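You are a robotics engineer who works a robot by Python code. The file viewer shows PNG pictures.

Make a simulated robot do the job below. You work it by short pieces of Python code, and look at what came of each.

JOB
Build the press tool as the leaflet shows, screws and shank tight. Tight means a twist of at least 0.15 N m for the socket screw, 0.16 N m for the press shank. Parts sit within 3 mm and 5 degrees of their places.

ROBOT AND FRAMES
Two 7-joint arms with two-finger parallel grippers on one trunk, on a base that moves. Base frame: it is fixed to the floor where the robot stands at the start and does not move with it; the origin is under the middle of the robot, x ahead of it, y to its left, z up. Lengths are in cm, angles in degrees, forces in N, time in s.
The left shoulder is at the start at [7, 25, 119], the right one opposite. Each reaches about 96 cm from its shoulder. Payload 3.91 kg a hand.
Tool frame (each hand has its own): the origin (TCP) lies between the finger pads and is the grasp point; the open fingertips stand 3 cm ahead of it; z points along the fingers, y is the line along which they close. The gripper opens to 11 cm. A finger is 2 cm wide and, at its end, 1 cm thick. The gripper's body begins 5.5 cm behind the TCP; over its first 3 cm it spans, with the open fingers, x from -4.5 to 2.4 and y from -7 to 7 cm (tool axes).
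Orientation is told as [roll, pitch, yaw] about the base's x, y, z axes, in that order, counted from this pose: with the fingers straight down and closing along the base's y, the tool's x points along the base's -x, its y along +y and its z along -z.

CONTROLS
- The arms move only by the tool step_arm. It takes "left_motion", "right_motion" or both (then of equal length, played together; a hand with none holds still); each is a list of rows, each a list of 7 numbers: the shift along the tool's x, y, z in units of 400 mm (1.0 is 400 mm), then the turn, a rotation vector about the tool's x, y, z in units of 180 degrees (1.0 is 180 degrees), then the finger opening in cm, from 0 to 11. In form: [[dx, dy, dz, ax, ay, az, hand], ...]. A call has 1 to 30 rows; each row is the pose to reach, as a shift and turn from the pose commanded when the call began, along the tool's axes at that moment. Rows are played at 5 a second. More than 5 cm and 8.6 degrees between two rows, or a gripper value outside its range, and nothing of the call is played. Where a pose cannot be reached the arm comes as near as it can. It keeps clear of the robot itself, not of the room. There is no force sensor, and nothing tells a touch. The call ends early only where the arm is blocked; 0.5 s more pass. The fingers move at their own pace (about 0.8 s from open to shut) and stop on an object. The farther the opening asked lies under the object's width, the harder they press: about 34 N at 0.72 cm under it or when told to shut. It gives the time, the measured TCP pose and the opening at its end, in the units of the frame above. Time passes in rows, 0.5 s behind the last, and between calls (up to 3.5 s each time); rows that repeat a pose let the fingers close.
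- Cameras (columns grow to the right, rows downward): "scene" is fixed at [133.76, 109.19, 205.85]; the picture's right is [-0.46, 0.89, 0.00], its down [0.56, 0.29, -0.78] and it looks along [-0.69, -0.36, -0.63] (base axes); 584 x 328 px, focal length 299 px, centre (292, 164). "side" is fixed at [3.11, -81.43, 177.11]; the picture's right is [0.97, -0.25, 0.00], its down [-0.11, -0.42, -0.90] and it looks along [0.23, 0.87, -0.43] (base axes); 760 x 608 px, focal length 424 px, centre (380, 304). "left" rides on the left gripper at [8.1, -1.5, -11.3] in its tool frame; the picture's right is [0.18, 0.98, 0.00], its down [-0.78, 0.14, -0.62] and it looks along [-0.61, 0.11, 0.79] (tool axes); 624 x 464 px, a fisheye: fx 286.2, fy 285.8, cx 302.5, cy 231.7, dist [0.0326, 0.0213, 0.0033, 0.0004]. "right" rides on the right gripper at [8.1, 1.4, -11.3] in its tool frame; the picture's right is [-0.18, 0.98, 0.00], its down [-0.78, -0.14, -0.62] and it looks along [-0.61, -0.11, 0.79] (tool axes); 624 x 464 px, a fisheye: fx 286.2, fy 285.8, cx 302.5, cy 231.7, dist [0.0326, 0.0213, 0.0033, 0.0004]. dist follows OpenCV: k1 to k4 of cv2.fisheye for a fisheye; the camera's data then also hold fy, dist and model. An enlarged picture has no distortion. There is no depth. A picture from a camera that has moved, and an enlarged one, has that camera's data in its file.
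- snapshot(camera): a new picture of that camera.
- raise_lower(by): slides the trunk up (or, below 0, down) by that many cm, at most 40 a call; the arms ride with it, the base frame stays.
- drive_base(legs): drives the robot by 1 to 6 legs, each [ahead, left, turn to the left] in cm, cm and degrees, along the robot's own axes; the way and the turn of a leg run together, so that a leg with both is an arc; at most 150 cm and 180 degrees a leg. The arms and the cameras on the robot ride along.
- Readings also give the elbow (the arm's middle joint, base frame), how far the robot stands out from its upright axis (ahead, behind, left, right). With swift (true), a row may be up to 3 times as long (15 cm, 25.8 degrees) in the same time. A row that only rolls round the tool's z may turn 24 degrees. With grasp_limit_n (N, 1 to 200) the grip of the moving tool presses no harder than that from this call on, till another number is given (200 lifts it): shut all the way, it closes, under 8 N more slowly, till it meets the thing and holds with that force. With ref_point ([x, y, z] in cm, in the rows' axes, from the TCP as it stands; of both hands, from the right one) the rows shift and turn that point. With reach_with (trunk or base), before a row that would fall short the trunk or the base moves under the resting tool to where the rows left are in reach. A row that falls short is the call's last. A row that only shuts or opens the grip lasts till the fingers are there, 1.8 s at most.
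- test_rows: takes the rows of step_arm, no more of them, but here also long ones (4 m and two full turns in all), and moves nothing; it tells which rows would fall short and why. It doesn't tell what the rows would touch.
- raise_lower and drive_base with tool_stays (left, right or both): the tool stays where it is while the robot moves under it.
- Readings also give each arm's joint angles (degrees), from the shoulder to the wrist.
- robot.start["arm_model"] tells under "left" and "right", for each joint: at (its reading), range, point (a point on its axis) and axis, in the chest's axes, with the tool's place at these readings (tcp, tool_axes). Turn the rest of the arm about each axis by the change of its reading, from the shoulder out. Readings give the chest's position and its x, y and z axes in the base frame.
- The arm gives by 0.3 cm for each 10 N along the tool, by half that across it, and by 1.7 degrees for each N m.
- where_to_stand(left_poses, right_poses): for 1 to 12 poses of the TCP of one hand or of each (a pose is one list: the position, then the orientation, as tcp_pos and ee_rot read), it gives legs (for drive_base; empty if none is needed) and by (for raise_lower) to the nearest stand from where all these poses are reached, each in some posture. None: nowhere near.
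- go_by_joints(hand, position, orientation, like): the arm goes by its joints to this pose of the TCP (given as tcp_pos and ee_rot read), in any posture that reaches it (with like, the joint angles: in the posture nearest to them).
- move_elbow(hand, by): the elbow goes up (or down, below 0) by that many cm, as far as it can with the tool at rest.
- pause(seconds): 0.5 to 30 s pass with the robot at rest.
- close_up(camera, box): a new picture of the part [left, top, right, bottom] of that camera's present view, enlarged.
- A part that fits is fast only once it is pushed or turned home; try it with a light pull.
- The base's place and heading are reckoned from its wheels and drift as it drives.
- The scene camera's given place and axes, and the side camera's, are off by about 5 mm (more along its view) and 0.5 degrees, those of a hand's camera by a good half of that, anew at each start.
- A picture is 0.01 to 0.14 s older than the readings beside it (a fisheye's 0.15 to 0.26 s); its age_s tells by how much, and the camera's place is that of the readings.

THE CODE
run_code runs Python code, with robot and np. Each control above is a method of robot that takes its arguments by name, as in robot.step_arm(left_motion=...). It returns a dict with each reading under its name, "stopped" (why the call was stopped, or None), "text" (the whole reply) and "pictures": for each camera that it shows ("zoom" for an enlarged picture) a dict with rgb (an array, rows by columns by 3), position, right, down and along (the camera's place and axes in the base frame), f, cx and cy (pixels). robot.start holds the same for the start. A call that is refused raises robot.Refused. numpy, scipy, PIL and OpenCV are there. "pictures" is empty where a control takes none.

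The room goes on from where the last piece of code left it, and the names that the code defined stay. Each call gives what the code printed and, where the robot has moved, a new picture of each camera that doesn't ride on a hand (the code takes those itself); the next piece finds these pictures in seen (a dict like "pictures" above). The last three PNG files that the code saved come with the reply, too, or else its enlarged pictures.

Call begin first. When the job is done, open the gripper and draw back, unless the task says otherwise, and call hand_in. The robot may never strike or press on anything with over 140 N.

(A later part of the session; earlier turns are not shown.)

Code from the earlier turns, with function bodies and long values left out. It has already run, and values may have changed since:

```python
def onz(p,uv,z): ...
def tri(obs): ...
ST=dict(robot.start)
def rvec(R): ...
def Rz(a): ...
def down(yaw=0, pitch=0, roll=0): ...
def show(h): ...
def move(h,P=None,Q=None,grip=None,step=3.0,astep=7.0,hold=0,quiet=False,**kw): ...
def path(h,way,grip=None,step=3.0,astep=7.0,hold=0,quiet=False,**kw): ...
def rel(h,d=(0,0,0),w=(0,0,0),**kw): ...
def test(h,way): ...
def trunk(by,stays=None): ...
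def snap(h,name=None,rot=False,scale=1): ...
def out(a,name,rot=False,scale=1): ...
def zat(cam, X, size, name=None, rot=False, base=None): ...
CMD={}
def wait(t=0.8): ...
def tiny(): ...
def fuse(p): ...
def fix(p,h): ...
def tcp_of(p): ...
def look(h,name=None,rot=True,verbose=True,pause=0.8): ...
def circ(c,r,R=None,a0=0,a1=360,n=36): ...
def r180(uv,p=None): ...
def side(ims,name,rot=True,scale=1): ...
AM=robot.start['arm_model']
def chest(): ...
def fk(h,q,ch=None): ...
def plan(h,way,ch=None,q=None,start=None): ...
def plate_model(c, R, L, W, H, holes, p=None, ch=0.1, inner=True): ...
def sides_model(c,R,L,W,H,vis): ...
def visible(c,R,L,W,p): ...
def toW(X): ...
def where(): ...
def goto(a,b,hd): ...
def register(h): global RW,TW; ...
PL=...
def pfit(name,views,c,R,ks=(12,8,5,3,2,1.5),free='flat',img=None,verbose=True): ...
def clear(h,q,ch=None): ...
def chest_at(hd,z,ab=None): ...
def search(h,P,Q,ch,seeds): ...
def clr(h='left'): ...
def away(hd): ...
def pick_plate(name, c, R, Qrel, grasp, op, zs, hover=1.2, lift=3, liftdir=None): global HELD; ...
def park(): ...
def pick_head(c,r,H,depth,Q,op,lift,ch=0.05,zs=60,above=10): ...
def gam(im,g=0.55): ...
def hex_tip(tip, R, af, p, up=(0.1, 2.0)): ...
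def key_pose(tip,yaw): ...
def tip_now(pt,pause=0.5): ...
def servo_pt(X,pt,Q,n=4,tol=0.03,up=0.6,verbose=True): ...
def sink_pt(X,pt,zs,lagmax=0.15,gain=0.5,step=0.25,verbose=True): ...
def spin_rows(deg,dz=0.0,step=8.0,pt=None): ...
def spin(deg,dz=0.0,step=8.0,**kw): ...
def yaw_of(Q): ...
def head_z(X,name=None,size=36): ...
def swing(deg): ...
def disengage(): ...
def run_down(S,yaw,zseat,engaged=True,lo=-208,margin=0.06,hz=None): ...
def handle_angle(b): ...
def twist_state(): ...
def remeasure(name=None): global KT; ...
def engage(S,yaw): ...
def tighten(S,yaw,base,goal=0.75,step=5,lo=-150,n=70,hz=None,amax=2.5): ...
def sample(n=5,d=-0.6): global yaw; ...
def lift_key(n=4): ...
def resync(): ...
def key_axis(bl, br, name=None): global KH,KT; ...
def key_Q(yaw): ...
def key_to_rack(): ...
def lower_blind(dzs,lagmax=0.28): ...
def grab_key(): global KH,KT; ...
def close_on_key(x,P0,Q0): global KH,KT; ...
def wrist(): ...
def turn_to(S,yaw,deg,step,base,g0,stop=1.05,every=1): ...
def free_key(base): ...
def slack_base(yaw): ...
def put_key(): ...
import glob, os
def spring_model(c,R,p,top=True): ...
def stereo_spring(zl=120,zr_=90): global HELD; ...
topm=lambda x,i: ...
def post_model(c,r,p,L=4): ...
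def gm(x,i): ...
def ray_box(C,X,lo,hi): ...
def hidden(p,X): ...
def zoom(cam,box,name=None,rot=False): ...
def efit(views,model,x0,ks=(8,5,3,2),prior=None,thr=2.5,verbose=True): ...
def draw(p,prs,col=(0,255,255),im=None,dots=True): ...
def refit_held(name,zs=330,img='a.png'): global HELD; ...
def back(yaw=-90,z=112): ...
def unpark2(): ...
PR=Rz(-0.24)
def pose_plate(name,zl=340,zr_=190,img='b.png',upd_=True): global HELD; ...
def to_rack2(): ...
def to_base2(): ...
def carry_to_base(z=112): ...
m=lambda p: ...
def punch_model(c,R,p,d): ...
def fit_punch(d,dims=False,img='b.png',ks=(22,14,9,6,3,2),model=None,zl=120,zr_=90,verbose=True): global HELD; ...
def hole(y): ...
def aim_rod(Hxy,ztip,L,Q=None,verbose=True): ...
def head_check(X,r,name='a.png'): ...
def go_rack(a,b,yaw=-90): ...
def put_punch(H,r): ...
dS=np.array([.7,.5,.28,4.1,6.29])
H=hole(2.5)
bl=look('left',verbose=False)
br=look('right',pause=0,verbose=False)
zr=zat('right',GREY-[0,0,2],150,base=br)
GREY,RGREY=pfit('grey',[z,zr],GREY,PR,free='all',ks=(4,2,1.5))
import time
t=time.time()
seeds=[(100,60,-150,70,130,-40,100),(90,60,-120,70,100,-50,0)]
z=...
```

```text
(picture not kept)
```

```python
def ik3(h,P,Q,q0,ch,j3,it=80):
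    q=np.array(q0,float); q[2]=j3; idx=[0,1,3,4,5,6]
    for _ in range(it):
        p,R,pts,ax=fk(h,q,ch); e=np.r_[np.array(P)-p,20*np.radians(rvec(Q@R.T))]
        J=np.radians(np.r_[np.cross(ax,p-pts).T,20*ax.T])[:,idx]
        d=np.linalg.solve(J.T@J+1e-4*np.eye(6),J.T@e); d*=min(1,10/(abs(d).max()+1e-9)); q[idx]+=d
        if abs(d).max()<0.02: break
    rg=np.array(AM[h]['range']); return q,float(np.linalg.norm(e)),float(np.minimum(q-rg[:,0],rg[:,1]-q).min()),pts
for ab,hd in (((20,-8),-45),((20,2),-45),((20,12),-45),((20,12),-60),((20,20),-45),((20,20),-60),((20,20),-75),((20,28),-60)):
    for z in (132,139,147):
        ch=chest_at(hd,z,np.array(ab,float)); q=np.array((70,80,-100,70,90,-50,120.)); o=[]
        for j3 in (-110,-120,-130,-140):
            q,e,m,pts=ik3('left',(93,40.3,89.2),down(90),q,ch,j3)
            if e<0.1 and m>3: o.append((round(clear('left',q,ch)[0],1),q.round().astype(int),pts[3].round()))
        print(ab,hd,z,max(o,key=lambda t:t[0]) if o else None)
tiny()
```

```text
(20, -8) -45 132 (-0.7, array([  51,  100, -110,   68,  129,  -42,   84]), array([ 68.,  36., 135.]))
(20, -8) -45 139 (0.7, array([  39,   90, -110,   59,  147,  -36,   73]), array([ 71.,  33., 137.]))
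(20, -8) -45 147 None
(20, 2) -45 132 (-1.0, array([  62,  100, -110,   81,  107,  -45,  107]), array([ 67.,  46., 134.]))
(20, 2) -45 139 (0.7, array([  50,   91, -110,   73,  118,  -35,  101]), array([ 71.,  43., 138.]))
(20, 2) -45 147 (2.1, array([  61,   77, -140,   60,  153,  -26,   80]), array([ 76.,  36., 141.]))
(20, 12) -45 132 (-0.9, array([  68,   96, -110,   89,   94,  -49,  125]), array([ 69.,  55., 132.]))
(20, 12) -45 139 (1.0, array([  86,   88, -140,   81,  102,  -37,  123]), array([ 73.,  51., 137.]))
(20, 12) -45 147 (2.5, array([  69,   75, -140,   70,  125,  -24,  110]), array([ 77.,  44., 141.]))
(20, 12) -60 132 (1.6, array([  45,  109, -110,   89,  120,  -30,  109]), array([ 74.,  45., 140.]))
(20, 12) -60 139 (2.7, array([  34,   99, -110,   81,  137,  -21,   98]), array([ 78.,  41., 142.]))
(20, 12) -60 147 (3.2, array([  26,   86, -110,   70,  161,  -18,   79]), array([ 80.,  37., 143.]))
(20, 20) -45 132 (-0.5, array([  72,   91, -110,   92,   89,  -52,  137]), array([ 72.,  60., 131.]))
(20, 20) -45 139 (1.6, array([  87,   81, -140,   85,   96,  -38,  136]), array([ 76.,  55., 137.]))
(20, 20) -45 147 (2.8, array([  73,   70, -140,   74,  112,  -26,  128]), array([ 79.,  49., 141.]))
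(20, 20) -60 132 (1.2, array([  56,  108, -110,   94,  100,  -38,  130]), array([ 74.,  54., 137.]))
(20, 20) -60 139 (2.6, array([  45,   98, -110,   87,  108,  -26,  127]), array([ 78.,  49., 141.]))
(20, 20) -60 147 (3.5, array([  62,   84, -140,   76,  133,  -16,  110]), array([ 81.,  43., 143.]))
(20, 20) -75 132 (1.1, array([  70,  125, -130,   92,  108,  -35,  118]), array([ 73.,  49., 138.]))
(20, 20) -75 139 (3.5, array([  54,  105, -140,   84,  161,  -16,   82]), array([ 81.,  38., 143.]))
(20, 20) -75 147 None
(20, 28) -60 132 (1.3, array([  64,  103, -110,   98,   90,  -45,  143]), array([ 76.,  60., 135.]))
(20, 28) -60 139 (2.6, array([  53,   94, -110,   90,   94,  -33,  143]), array([ 79.,  55., 139.]))
(20, 28) -60 147 (3.6, array([  68,   81, -140,   79,  111,  -20,  135]), array([ 82.,  48., 143.]))
at 1872 s; pictures: a.png
```

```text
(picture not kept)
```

```python
away(-60); trunk(7.5); goto(19.8,20,-60); show('left'); print(ST['last']['text'][:60],chest()[0])
way=[((76,12,126),down(-120)),((77,28,122),down(-90))]
q=plan('left',way); print(clear('left',q)); print(test('left',way))
```

```text
STOPPED: stopped in leg 1: the robot was blocked (the scanner: something stands in an arm's way); the commanded pose is now the measured one
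base at [20.271 -8.385] -53.30709866736984
left P [ 68.25 -21.64 129.34] err [ 0.06  0.   -0.07] rerr [ 0.1  0.1 -0. ] grip 7.58 J [ 91  73 -87 136  93 -92 -26] elb [ 83.  13. 147.] t 1883.6
right P [ -1.37 -69.08 121.36] err [-0.09 -0.03 -0.15] rerr [-0.   0.1  0. ] grip 11.0 J [  92  102 -102  122  -96   82 -130] elb [-31. -47. 146.] t 1883.6
base at [19.72  20.596] -60.20709866736985
left P [ 65.71   1.22 129.29] err [-0.05 -0.04 -0.1 ] rerr [-0.  0.  0.] grip 7.58 J [ 91  73 -87 136  93 -92 -26] elb [ 85.  34. 147.] t 1887.5
clock: 1874.3
left_tcp_pos: [46.33, 43.76, 121.97]
left_ee_r [ 19.836  20.079 146.51 ]
 plan left [ 76  12 126] J [ 87  97 -90 133  88 -87 -24] res 0.00 margin 8 elb [ 78.  49. 147.] wrist [ 76.  12. 145.]
 plan left [ 77  28 122] J [ 83 125 -98 136  83 -78 -18] res 0.00 margin 8 elb [ 64.  62. 149.] wrist [ 77.  28. 141.]
(23.303601891161776, 14.9099436024238, 43.35666506161591)
every row is in reach
at 1888 s; pictures: scene, side
```

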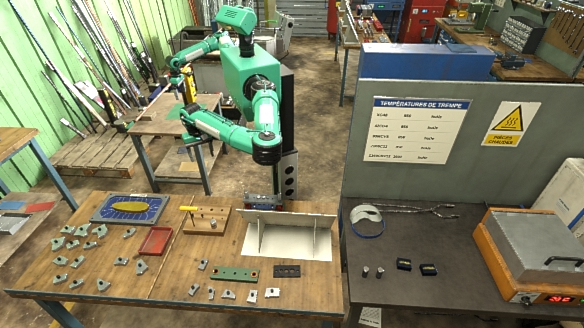

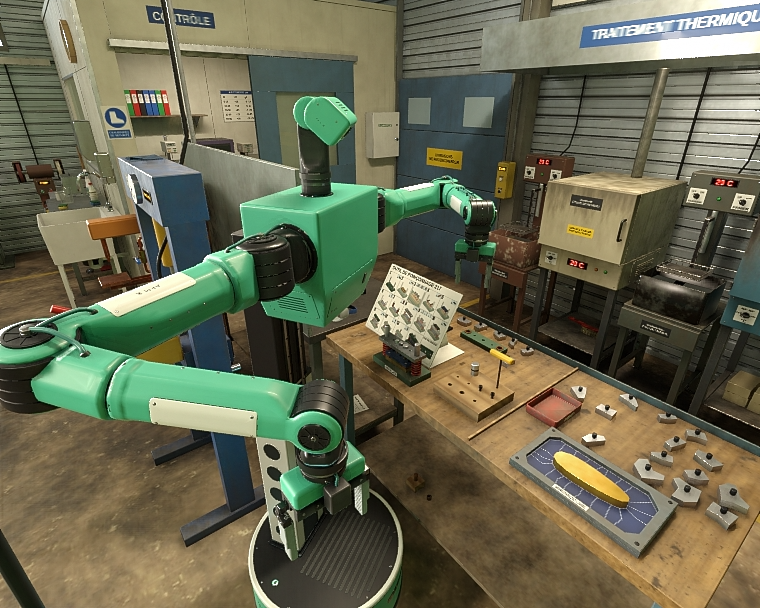

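```python
show('right')
s0=np.asarray(robot.start['pictures']['scene']['rgb']); s1=np.asarray(seen['scene']['rgb'])
out(np.hstack([s0[20:210,60:280],s1[20:210,60:280]]),'a.png',scale=3)
z=robot.close_up(camera='scene',box=[110,20,270,180])['pictures']['zoom']; out(z['rgb'],'b.png')
b=snap('right','c.png',rot=True)
```

```text
right P [ -9.08 -37.43 121.48] err [-0.04  0.03  0.03] rerr [-0. -0. -0.] grip 11.0 J [  92  102 -102  122  -96   82 -130] elb [-36. -12. 146.] t 1887.5
at 1888 s; pictures: a.png, b.png, c.png
```

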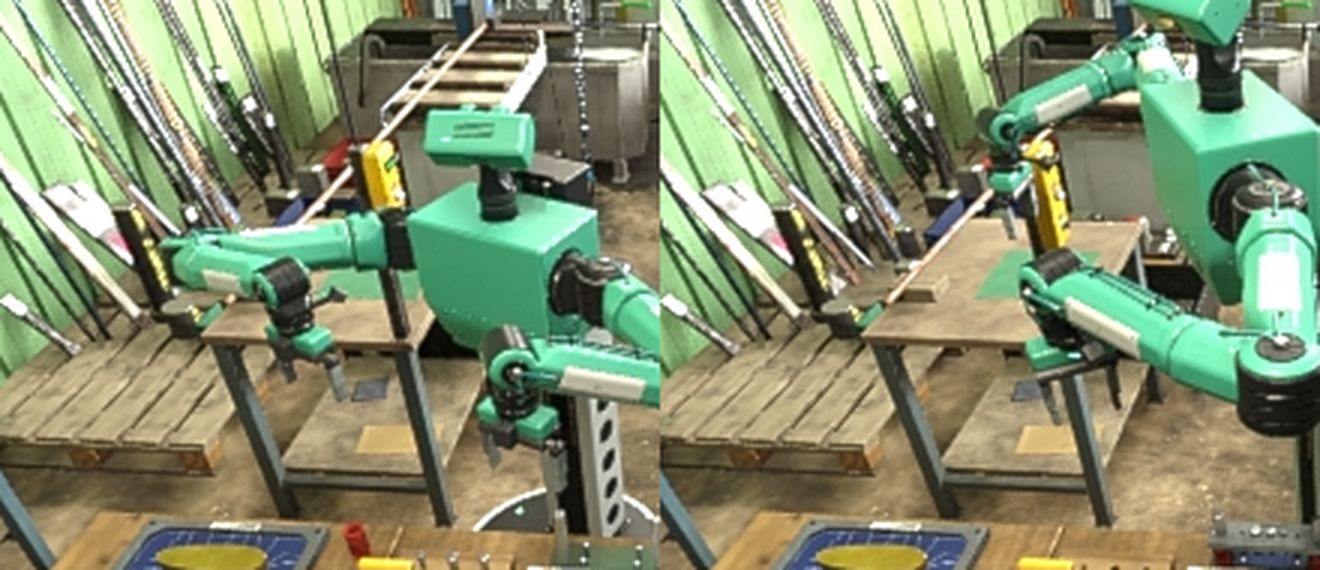

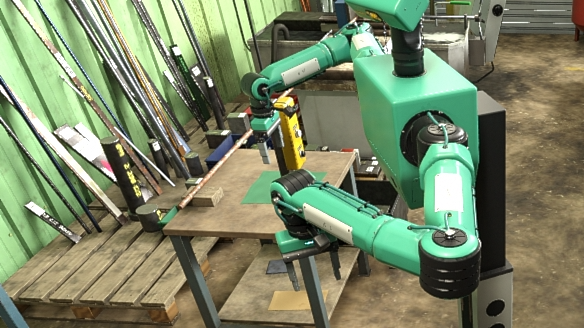

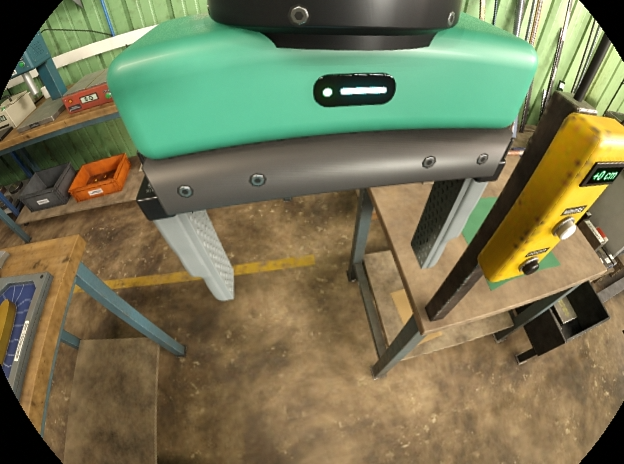

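```python
zs=fix(robot.close_up(camera='scene',box=[160,55,215,135])['pictures']['zoom'],'scene'); out(zs['rgb'],'a.png')
zr=zoom('right',[0,140,200,400],'b.png',rot=True)
print('post foot on z=80..90:',[onz(b,r180((432,315),b),z).round(1) for z in (75,80,85,90)])
sc=fix(robot.start['pictures']['scene'],'scene')
print(tri([(sc,(60+400/3,20+335/3)),(b,r180((432,315),b))]))
print(tri([(sc,(60+380/3,20+145/3)),(b,r180((600,120),b))]))
print(tri([(sc,(60+395/3,20+210/3)),(b,r180((500,275),b))]))
```

```text
post foot on z=80..90: [array([-35.5, -46.5,  75. ]), array([-33., -45.,  80.]), array([-30.6, -43.5,  85. ]), array([-28.2, -42. ,  90. ])]
(array([-36.578, -47.951,  72.264]), [0.6988940974868233, 0.6988940974868179])
(array([-34.869, -42.301, 125.875]), [0.7639763602114251, 0.7639763602114034])
(array([-22.182, -35.793, 116.013]), [0.002894365147931949, 0.0028943651479379946])
at 1888 s; pictures: a.png, b.png
```

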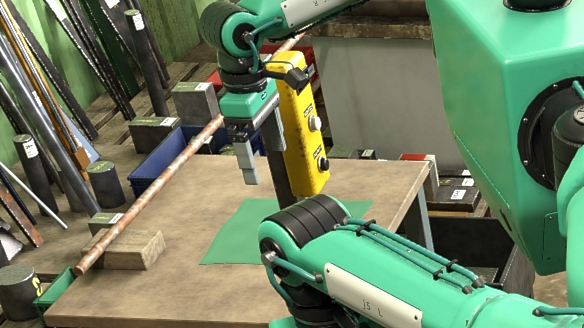

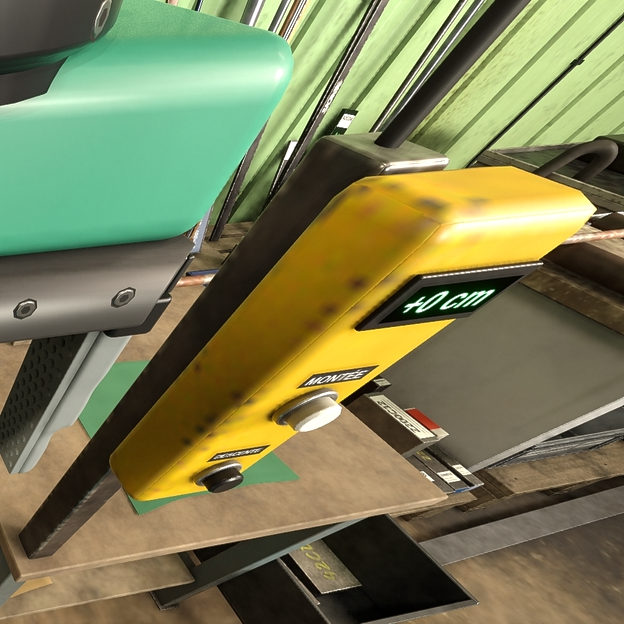

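```python
PEND=np.array([-36.,-46])
way=[((76,8,126),down(-80)),((78,14,122),down(-20))]
q=plan('left',way); print(clear('left',q))
path('left',way,grip=7.8); b=look('left','a.png'); print(tcp_of(b)[0],fuse(b)[0])
```

```text
plan left [ 76   8 126] J [ 87  90 -90 130  88 -88  20] res 0.00 margin 9 elb [ 80.  45. 147.] wrist [ 76.   8. 145.]
 plan left [ 78  14 122] J [ 84 100 -95 130  84 -81  71] res 0.00 margin 14 elb [ 77.  51. 147.] wrist [ 78.  14. 141.]
(23.444318413086126, 14.80607273802066, 36.64233240536849)
left P [ 78.04  13.92 121.84] err [ 0.04 -0.08 -0.16] rerr [0.  0.1 0.1] grip 7.81 J [ 78 100 -88 131  85 -81  72] elb [ 77.  50. 147.] t 1892.4
 located left 205 marks, px 0.05 shift [ 0.23  0.23  0.11  0.03 -0.04  0.16]
[ 78.257  14.156 122.073] [ 78.035  13.934 121.97 ]
at 1893 s; pictures: scene, side, a.png
```

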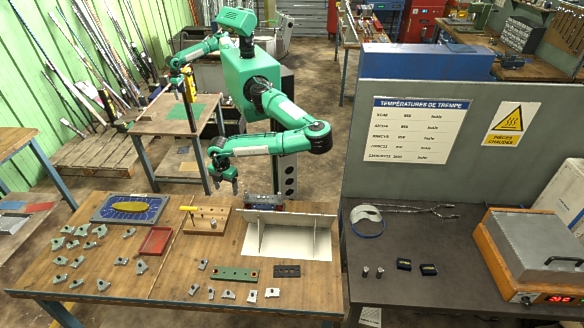

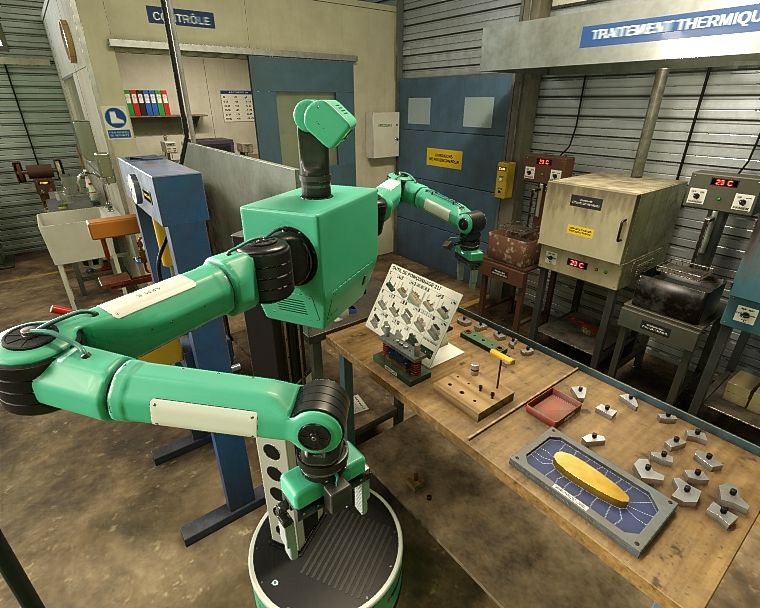

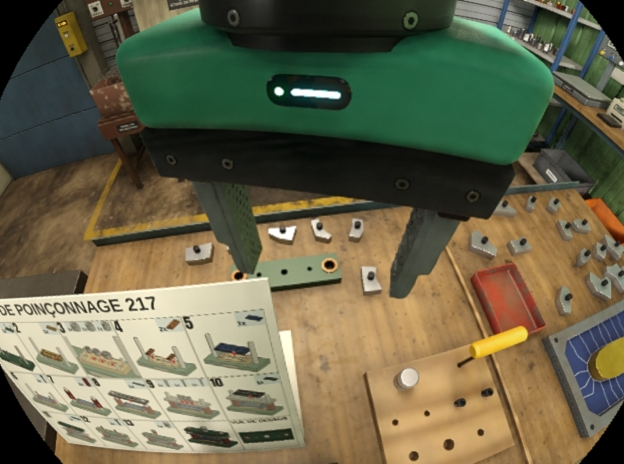

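```python
register('left')
way=[((90,10,121),down(30)),((96,18,112),down(90)),((95,32,104),down(90)),((93.5,40,98),down(90)),((93,40.3,89.2),down(90))]
q=None; st=None
for w in way:
    q=plan('left',[w],q=q,start=st); st=(np.array(w[0],float),w[1]); print('   ',np.round(clear('left',q),1))
print(test('left',way)); tiny()
```

```text
located left 203 marks, px 0.05 shift [ 0.23  0.23  0.1   0.03 -0.03  0.16]
registered [0.22 0.22 0.1 ] [ 0.    0.   -0.15]
 plan left [ 90  10 121] J [ 79  90 -88 108  87 -81 108] res 0.00 margin 19 elb [ 81.  45. 146.] wrist [ 90.  10. 140.]
    [23.6 14.4 38. ]
 plan left [ 96  18 112] J [ 72  94 -96  97  88 -66 154] res 0.00 margin 18 elb [ 80.  48. 146.] wrist [ 96.  18. 131.]
    [17.5  8.3 36.9]
 plan left [ 95  32 104] J [  64  102 -108   95   93  -47  141] res 0.00 margin 21 elb [ 77.  52. 148.] wrist [ 95.  32. 123.]
    [10.8  5.9 40.1]
 plan left [93.5 40.  98. ] J [  61  101 -120   89  102  -33  130] res 0.00 margin 27 elb [ 77.  52. 148.] wrist [ 94.  40. 117.]
    [ 6.3  5.5 43.3]
 plan left [93.  40.3 89.2] J [  58   87 -133   78  124  -18  118] res 0.00 margin 14 elb [ 81.  45. 143.] wrist [ 93.  40. 108.]
    [ 3.3  9.5 41.2]
every row is in reach
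at 1894 s; pictures: scene, side, a.png
```

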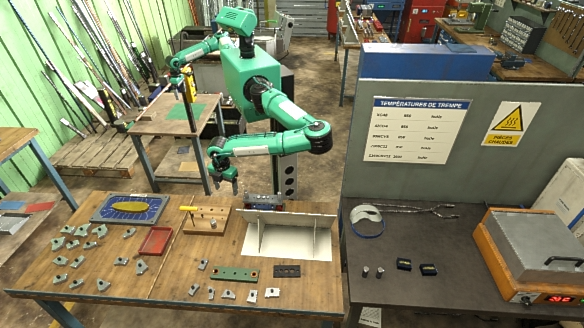

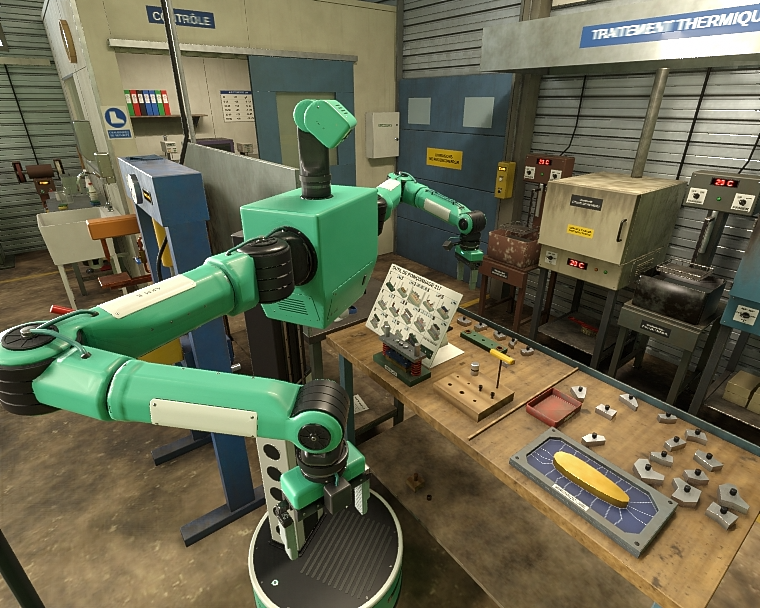

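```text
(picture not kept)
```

```python
path('left',[((90,10,121),down(30)),((96,16,110),down(85))],step=2.5); clr(); wait()
b=snap('left'); ZG3=zat('left',np.array([96,18,88]),220,base=b); ZK2=zat('left',np.array([93,40.3,87]),100,base=b)
path('left',[((96,24,106),down(90))],step=2); clr(); wait(); b=snap('left'); ZG4=zat('left',np.array([96,20,88]),280,base=b)
path('left',[((95,34,103),down(90))],step=2); clr(); wait(); b=snap('left','b.png',rot=True); ZK3=zat('left',np.array([93,40.3,87]),150,base=b)
side([ZG3,ZG4],'a.png'); out(ZK3['rgb'],'c.png',rot=True)
```

```text
left P [ 95.97  15.64 110.04] err [-0.03 -0.36  0.04] rerr [ 0.1  0.1 -0.2] grip 7.81 J [ 66  91 -91  96  87 -64 151] elb [ 81.  46. 146.] t 1898.2
 clearance arm/hand/key [16.1  7.5 34.7]
left P [ 96.01  23.82 105.95] err [ 0.01 -0.18 -0.05] rerr [-0.1  0.3 -0.5] grip 7.81 J [ 61  96 -97  95  90 -54 149] elb [ 79.  49. 147.] t 1900.6
 clearance arm/hand/key [12.9  6.6 36.3]
left P [ 95.07  33.98 103.07] err [ 0.07 -0.02  0.07] rerr [-0.1  0.3 -0.5] grip 7.81 J [  64  102 -111   93   94  -44  138] elb [ 76.  52. 149.] t 1903.1
 clearance arm/hand/key [10.2  5.6 41.3]
at 1904 s; pictures: scene, side, b.png, a.png, c.png
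```

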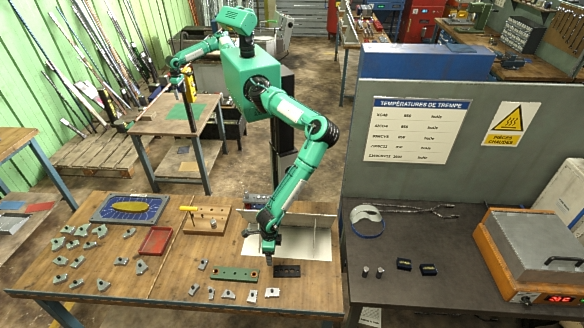

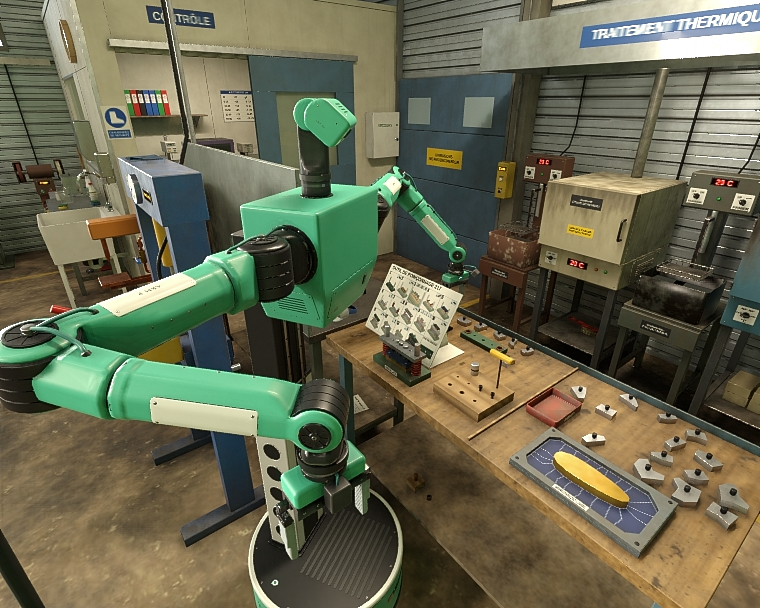

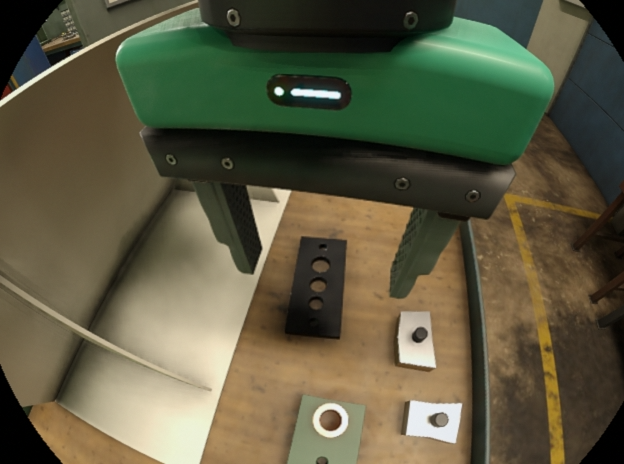

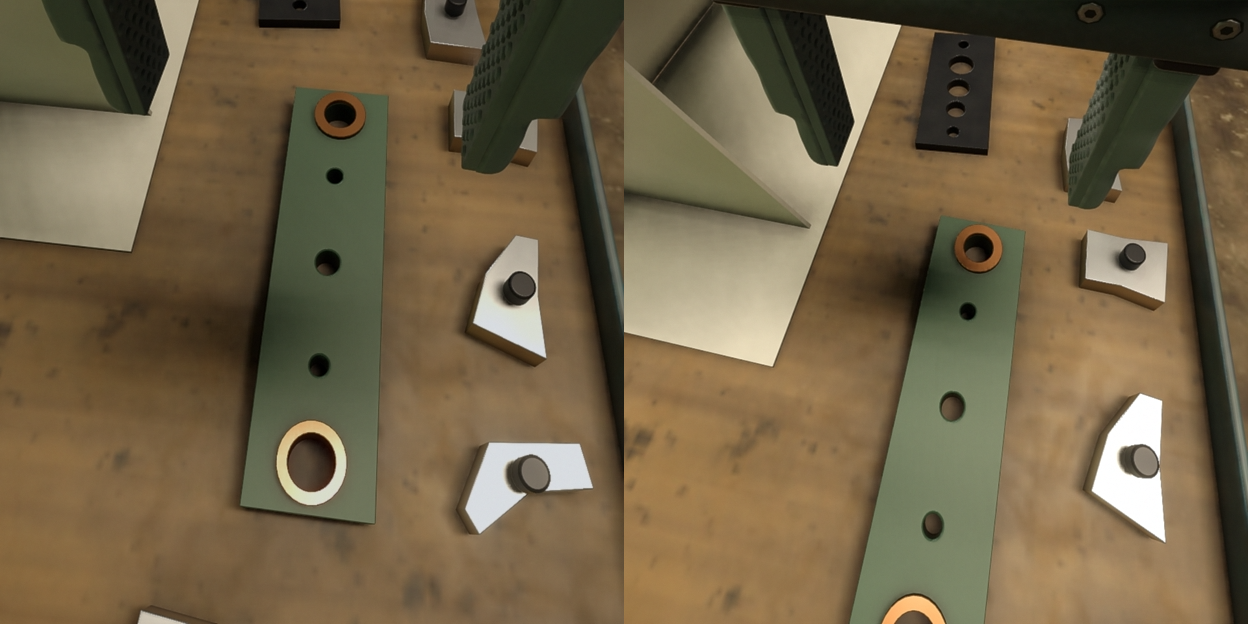

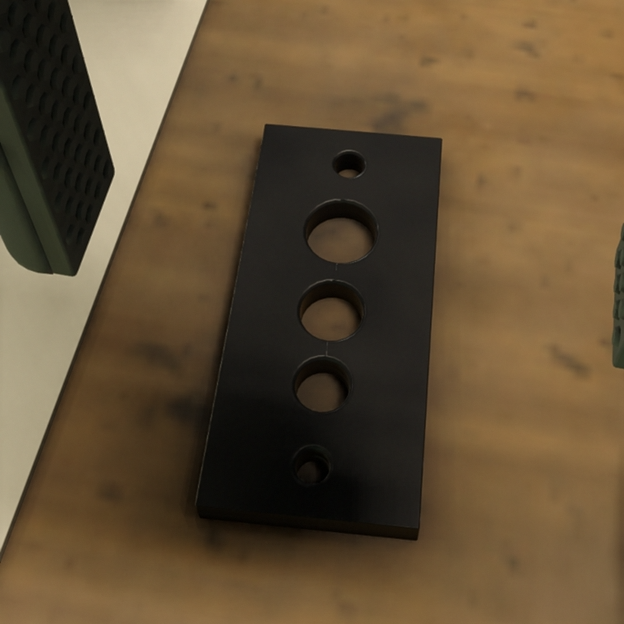

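```python
cs=[onz(ZK3,r180(uv),87.05) for uv in ((265,124),(442,139),(419,528),(197,507))]; print(np.round(cs,2))
c=np.mean(cs,0); d=(cs[2]+cs[3]-cs[0]-cs[1])/2; yaw=np.degrees(np.arctan2(d[1],d[0]))-90; print(c,np.linalg.norm(d),np.linalg.norm(cs[0]-cs[1]),yaw)
ys=[4.7,2.5,0.3,-2.3,-4.7]; vs=[ZK3,ZK2]
def km(x,i):
    c=x[:3]+(np.r_[x[12:15]] if i else 0); R=Rz(x[3]); p=vs[i]
    return plate_model(c,R,x[4],x[5],x[6],[(0,y,r) for y,r in zip(ys,x[7:12])])+sides_model(c,R,x[4],x[5],x[6],visible(c,R,x[4],x[5],p))
xk=efit(vs,km,[*c,yaw,6,2.8,1.0,.5,.82,.97,1.12,.5,0,0,0],ks=(10,6,3,2,1.5),prior=[1,1,1,3,1,1,.3]+[.3]*5+[.08]*3,thr=1.5)
side([draw(p,km(xk,i),im=gam(p,.6)) for i,p in enumerate(vs)],'a.png')
cs=[onz(ZG3,r180(uv),88.0) for uv in ((295,88),(388,96),(375,523),(241,505))]; print(np.round(cs,2))
c=np.mean(cs,0); d=-(cs[2]+cs[3]-cs[0]-cs[1])/2; yaw=np.degrees(np.arctan2(d[1],d[0]))-90; print(c,np.linalg.norm(d),np.linalg.norm(cs[0]-cs[1]),yaw)
vg=[ZG3,ZG4]
def grm(x,i):
    c=x[:3]+(np.r_[x[14:17]] if i else 0); R=Rz(x[3]); p=vg[i]; w=lambda *v:c+R@np.array(v,float)
    return plate_model(c,R,x[4],x[5],2,[(0,4.7,x[6]),(0,-4.7,x[6]),(0,0,x[7])])+[circ(w(0,8.4,x[8]),x[9],R),circ(w(0,8.4,x[8]),x[10],R),circ(w(0,-8.4,x[8]),x[11],R),circ(w(0,-8.4,x[8]),x[12],R)]
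xg=efit(vg,grm,[*c,yaw,10.2,2.8,.5,.65,.2,1.5,.95,1.5,1.05,0,0,0,0],ks=(10,6,3,2,1.5),prior=[1,1,1,3,1,1]+[.3]*8+[.08]*3)
side([draw(p,grm(xg,i)) for i,p in enumerate(vg)],'b.png')
```

```text
[[90.31 45.92 87.05]
 [95.88 46.31 87.05]
 [96.74 34.4  87.05]
 [91.24 33.95 87.05]]
[93.542 40.144 87.05 ] 11.976465156425137 5.5823220726820795 -175.74779569520854
 efit [  93.5     40.216   86.981 -175.87     6.021    2.811    0.957    0.478    0.78     0.926    1.08     0.488    0.01     0.19    -0.204] inl 376 / 426 med 0.3
[[94.3  28.11 88.  ]
 [99.96 28.05 88.  ]
 [99.58  7.61 88.  ]
 [94.02  7.71 88.  ]]
[96.965 17.87  88.   ] 20.4237296693078 5.659707080089313 -0.9138953095378355
 efit [96.933 17.878 88.083 -0.977 10.241  2.785  0.454  0.649 -0.354  1.246  1.245  1.506  1.06  -0.     0.026 -0.038  0.066] inl 480 / 664 med 0.25
at 1904 s; pictures: a.png, b.png
```

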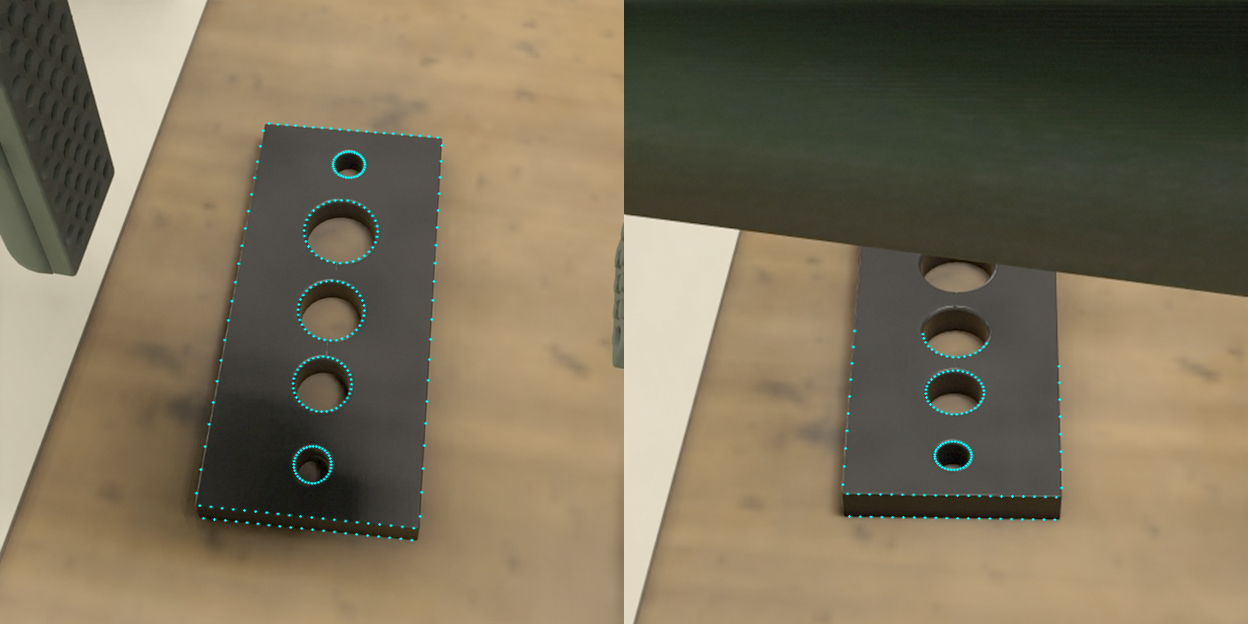

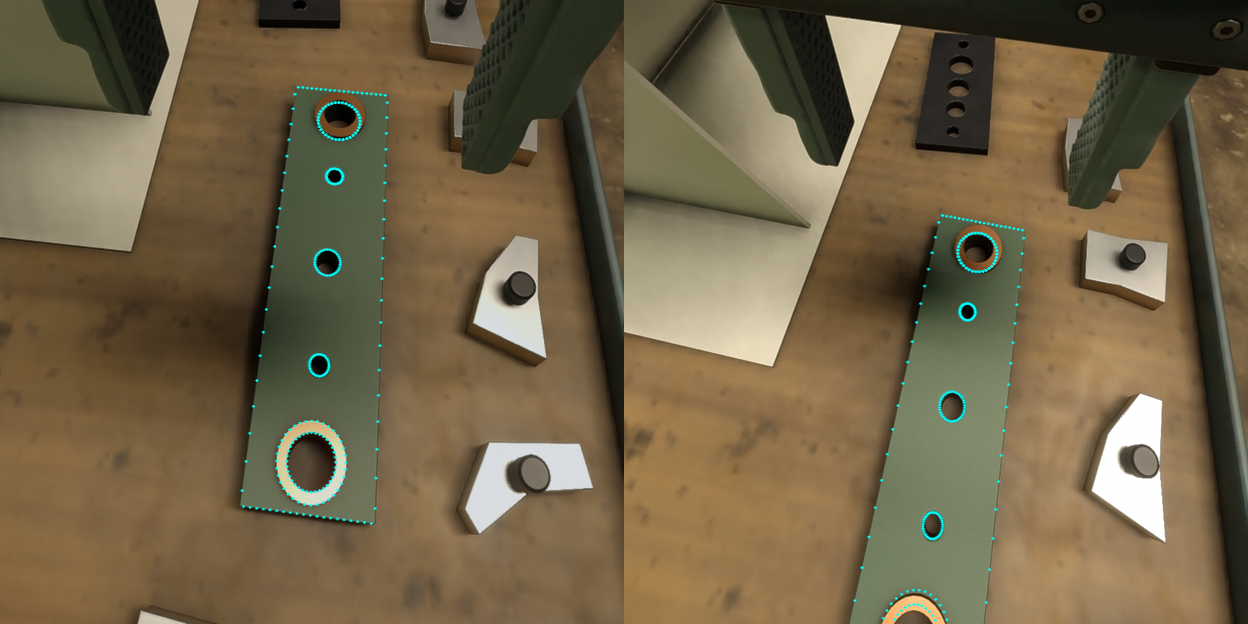

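```python
PL['black']=dict(L=6.0,W=2.8,H=1.0,holes=[(0,4.7,.485),(0,2.5,.78),(0,.3,.93),(0,-2.3,1.08),(0,-4.7,.485)])
cK=np.array([93.5,40.2,87.0]); RK_=Rz(184.13); Qg=RK_@down(-90)
path('left',[((94.3,39.5,98),Qg),((93.6,40.2,94),Qg)],step=1.2,grip=7.4); clr(); wait()
z=robot.close_up(camera='scene',box=[230,180,340,290])['pictures']['zoom']; out(z['rgb'],'a.png',scale=1.5)
z=robot.close_up(camera='side',box=[390,215,500,325])['pictures']['zoom']; out(z['rgb'],'b.png')
b=snap('left','c.png',rot=True)
```

```text
left P [93.68 40.17 94.05] err [ 0.08 -0.03  0.05] rerr [ 0.2  0.2 -0.1] grip 7.39 J [  59   95 -125   84  109  -26  130] elb [ 79.  49. 146.] t 1906.4
 clearance arm/hand/key [ 4.9  7.2 42.4]
at 1907 s; pictures: scene, side, a.png, b.png, c.png
```

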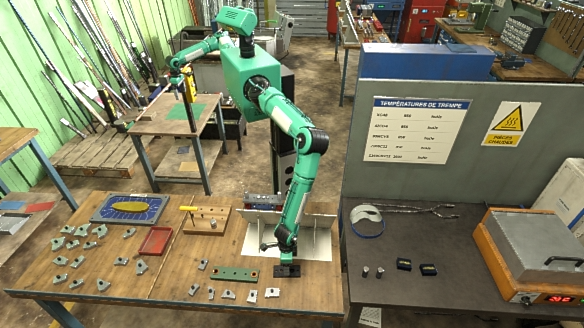

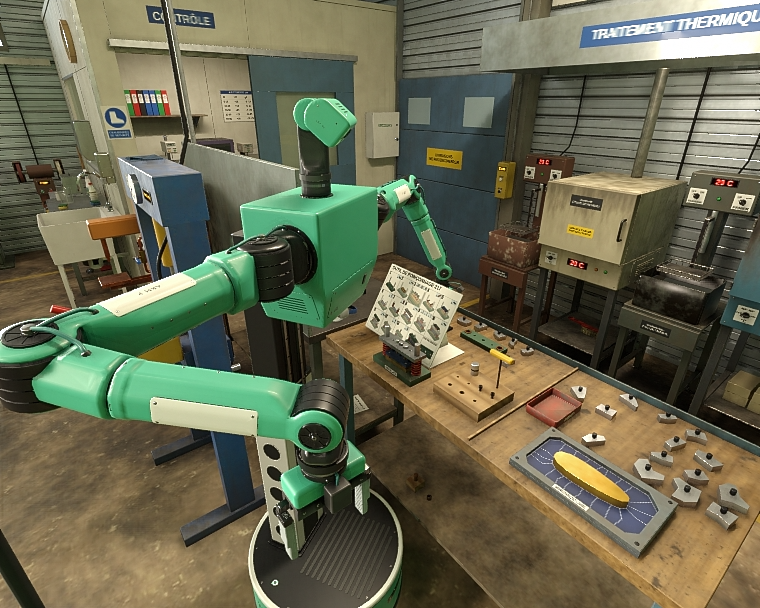

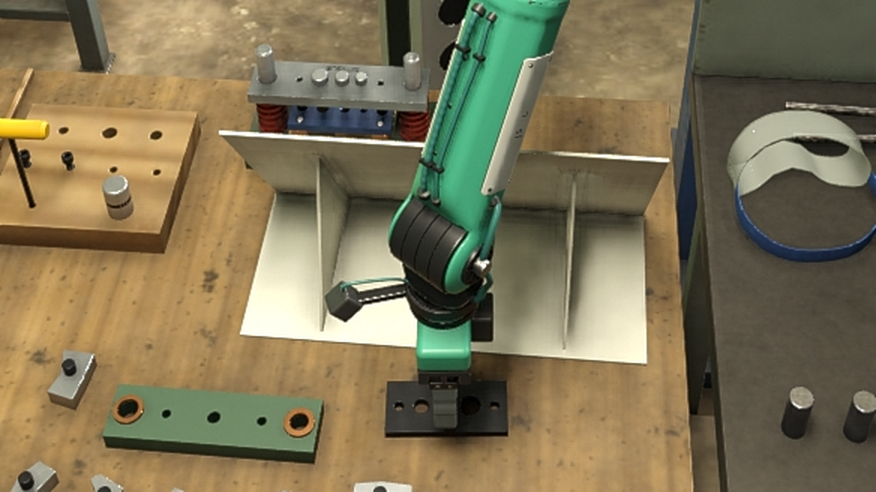

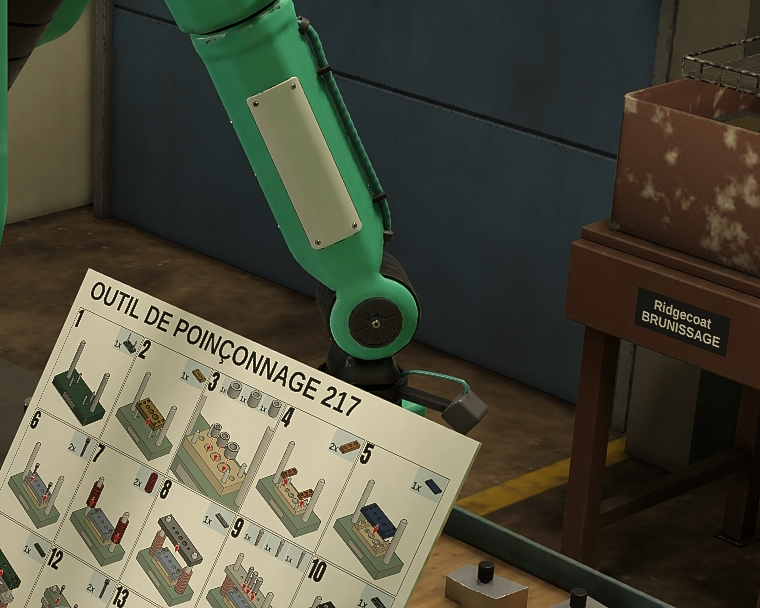

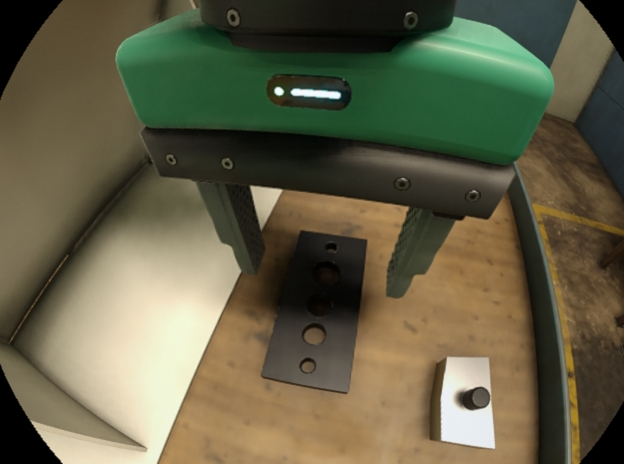

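```python
pick_plate('black',cK,RK_,down(-90),(0,0,-0.78),7.4,260,lift=4); show('left'); clr()
```

```text
clearance arm/hand/key [ 4.1  8.6 41.7]
 efit [0.05  0.024 0.083 0.066] inl 221 / 280 med 0.48
  black [93.55  40.224 87.083] [  -0.    -0.  -175.8]
 to go [-0.04  0.12 -1.94] [0.17 0.22 0.16]
 clearance arm/hand/key [ 3.5  9.6 41.5]
left P [93.58 40.27 89.2 ] err [ 0.14 -0.03  0.01] rerr [-0.1  0.1 -0.1] grip 5.59 J [  54   87 -128   78  124  -19  121] elb [ 81.  45. 143.] t 1912.5
 efit [-0.019 -0.05   0.094 -0.231 -2.891 -0.632] inl 175 / 228 med 0.42
  black [93.463 40.238 91.024] [   3.98   -0.7  -176.32]
 held [0.049 0.023 2.126] [ 0.442  2.865 -0.64 ]
left P [93.4  40.25 93.17] err [-0.04 -0.05 -0.02] rerr [-0.1  0.2 -0.1] grip 5.59 J [  58   94 -125   83  112  -24  129] elb [ 79.  48. 146.] t 1915.2
 clearance arm/hand/key [ 4.6  7.6 42.4]
at 1915 s; pictures: scene, side, b.png, a.png
```

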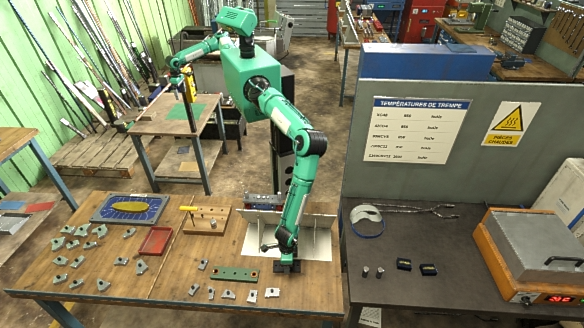

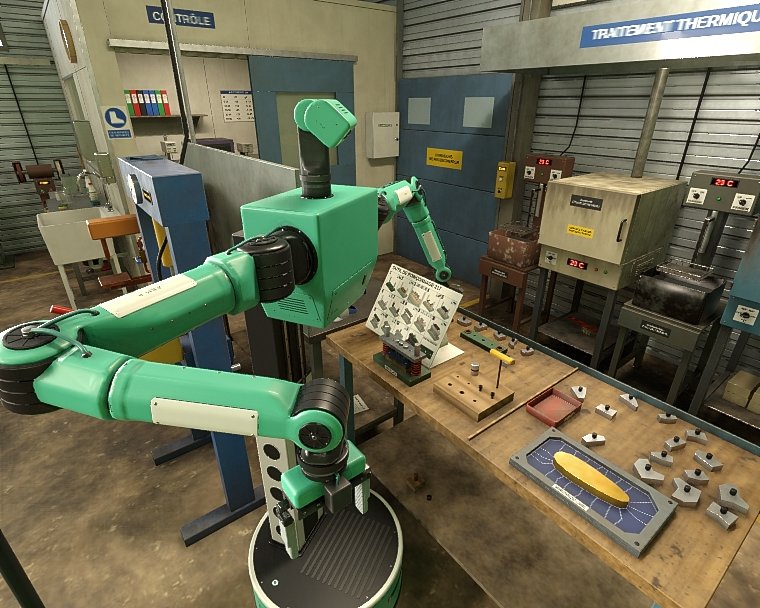

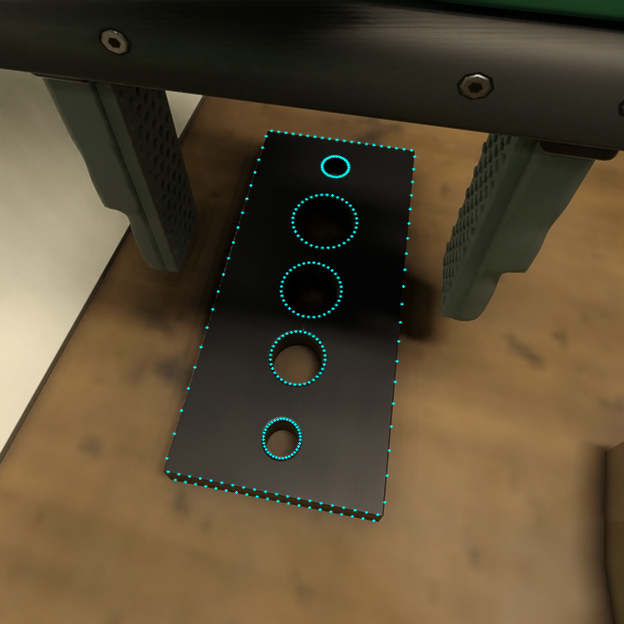

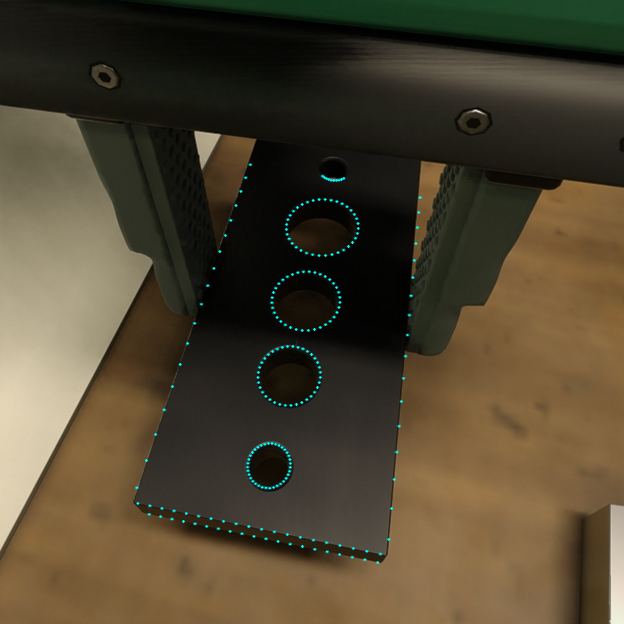

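```python
path('left',[((94.6,39,99),Qg),((96,32,104),down(90)),((96,18,111),down(85))],step=1.5,astep=5); clr(); wait(); refit_held('black',260)
path('left',[((90,10,121),down(30)),((76,6,126),down(-80)),((67,1,127),down(-148))],step=2,astep=6); wait(); refit_held('black',260,img='b.png')
ab,hd=where(); el=Rz(-hd)@(toW(ST['left_elbow'])-np.r_[ab,0]); er=Rz(-hd)@(toW(ST['right_elbow'])-np.r_[ab,0]); hr=Rz(-hd)@(CMD['right'][0]-np.r_[ab,0]); print(el,er,hr)
for a,b_,h in ((20,20,-60),(20,20,-45),(20,13,-45),(20,13,-30),(20,3,-30),(20,-8,-30),(20,-8,0)):
    o=np.array([a,b_,0]); print(a,b_,h,'left elbow',(o+Rz(h)@el).round(),'right elbow/hand to pendant',np.linalg.norm((o+Rz(h)@er)[:2]-PEND).round(),np.linalg.norm((o+Rz(h)@hr)[:2]-PEND).round())
```

```text
left P [ 95.92  17.92 111.05] err [-0.08 -0.08  0.05] rerr [0.  0.1 0.2] grip 5.59 J [ 63  94 -89  98  88 -64 150] elb [ 80.  47. 147.] t 1920.1
 clearance arm/hand/key [16.8  8.  36.3]
 held [0.047 0.032 2.132] [1.408 0.471 0.427] [] grip 5.59
left P [ 66.98   0.96 126.94] err [-0.02 -0.04 -0.06] rerr [-0.1  0.2  0.1] grip 5.59 J [ 75  72 -74 134  88 -94 -26] elb [ 85.  34. 143.] t 1930.6
 held [0.04  0.046 2.181] [1.213 0.297 0.281] [] grip 5.59
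[ 20.997  62.621 143.42 ] [  0.727 -64.572 146.17 ] [ 36.092 -53.801 121.454]
20 20 -60 left elbow [ 85.  33. 143.] right elbow/hand to pendant 33.0 29.0
20 20 -45 left elbow [ 79.  49. 143.] right elbow/hand to pendant 23.0 44.0
20 13 -45 left elbow [ 79.  42. 143.] right elbow/hand to pendant 17.0 44.0
20 13 -30 left elbow [ 69.  57. 143.] right elbow/hand to pendant 24.0 61.0
20 3 -30 left elbow [ 69.  47. 143.] right elbow/hand to pendant 25.0 62.0
20 -8 -30 left elbow [ 69.  36. 143.] right elbow/hand to pendant 30.0 66.0
20 -8 0 left elbow [ 41.  55. 143.] right elbow/hand to pendant 63.0 93.0
at 1931 s; pictures: scene, side, a.png, b.png
```

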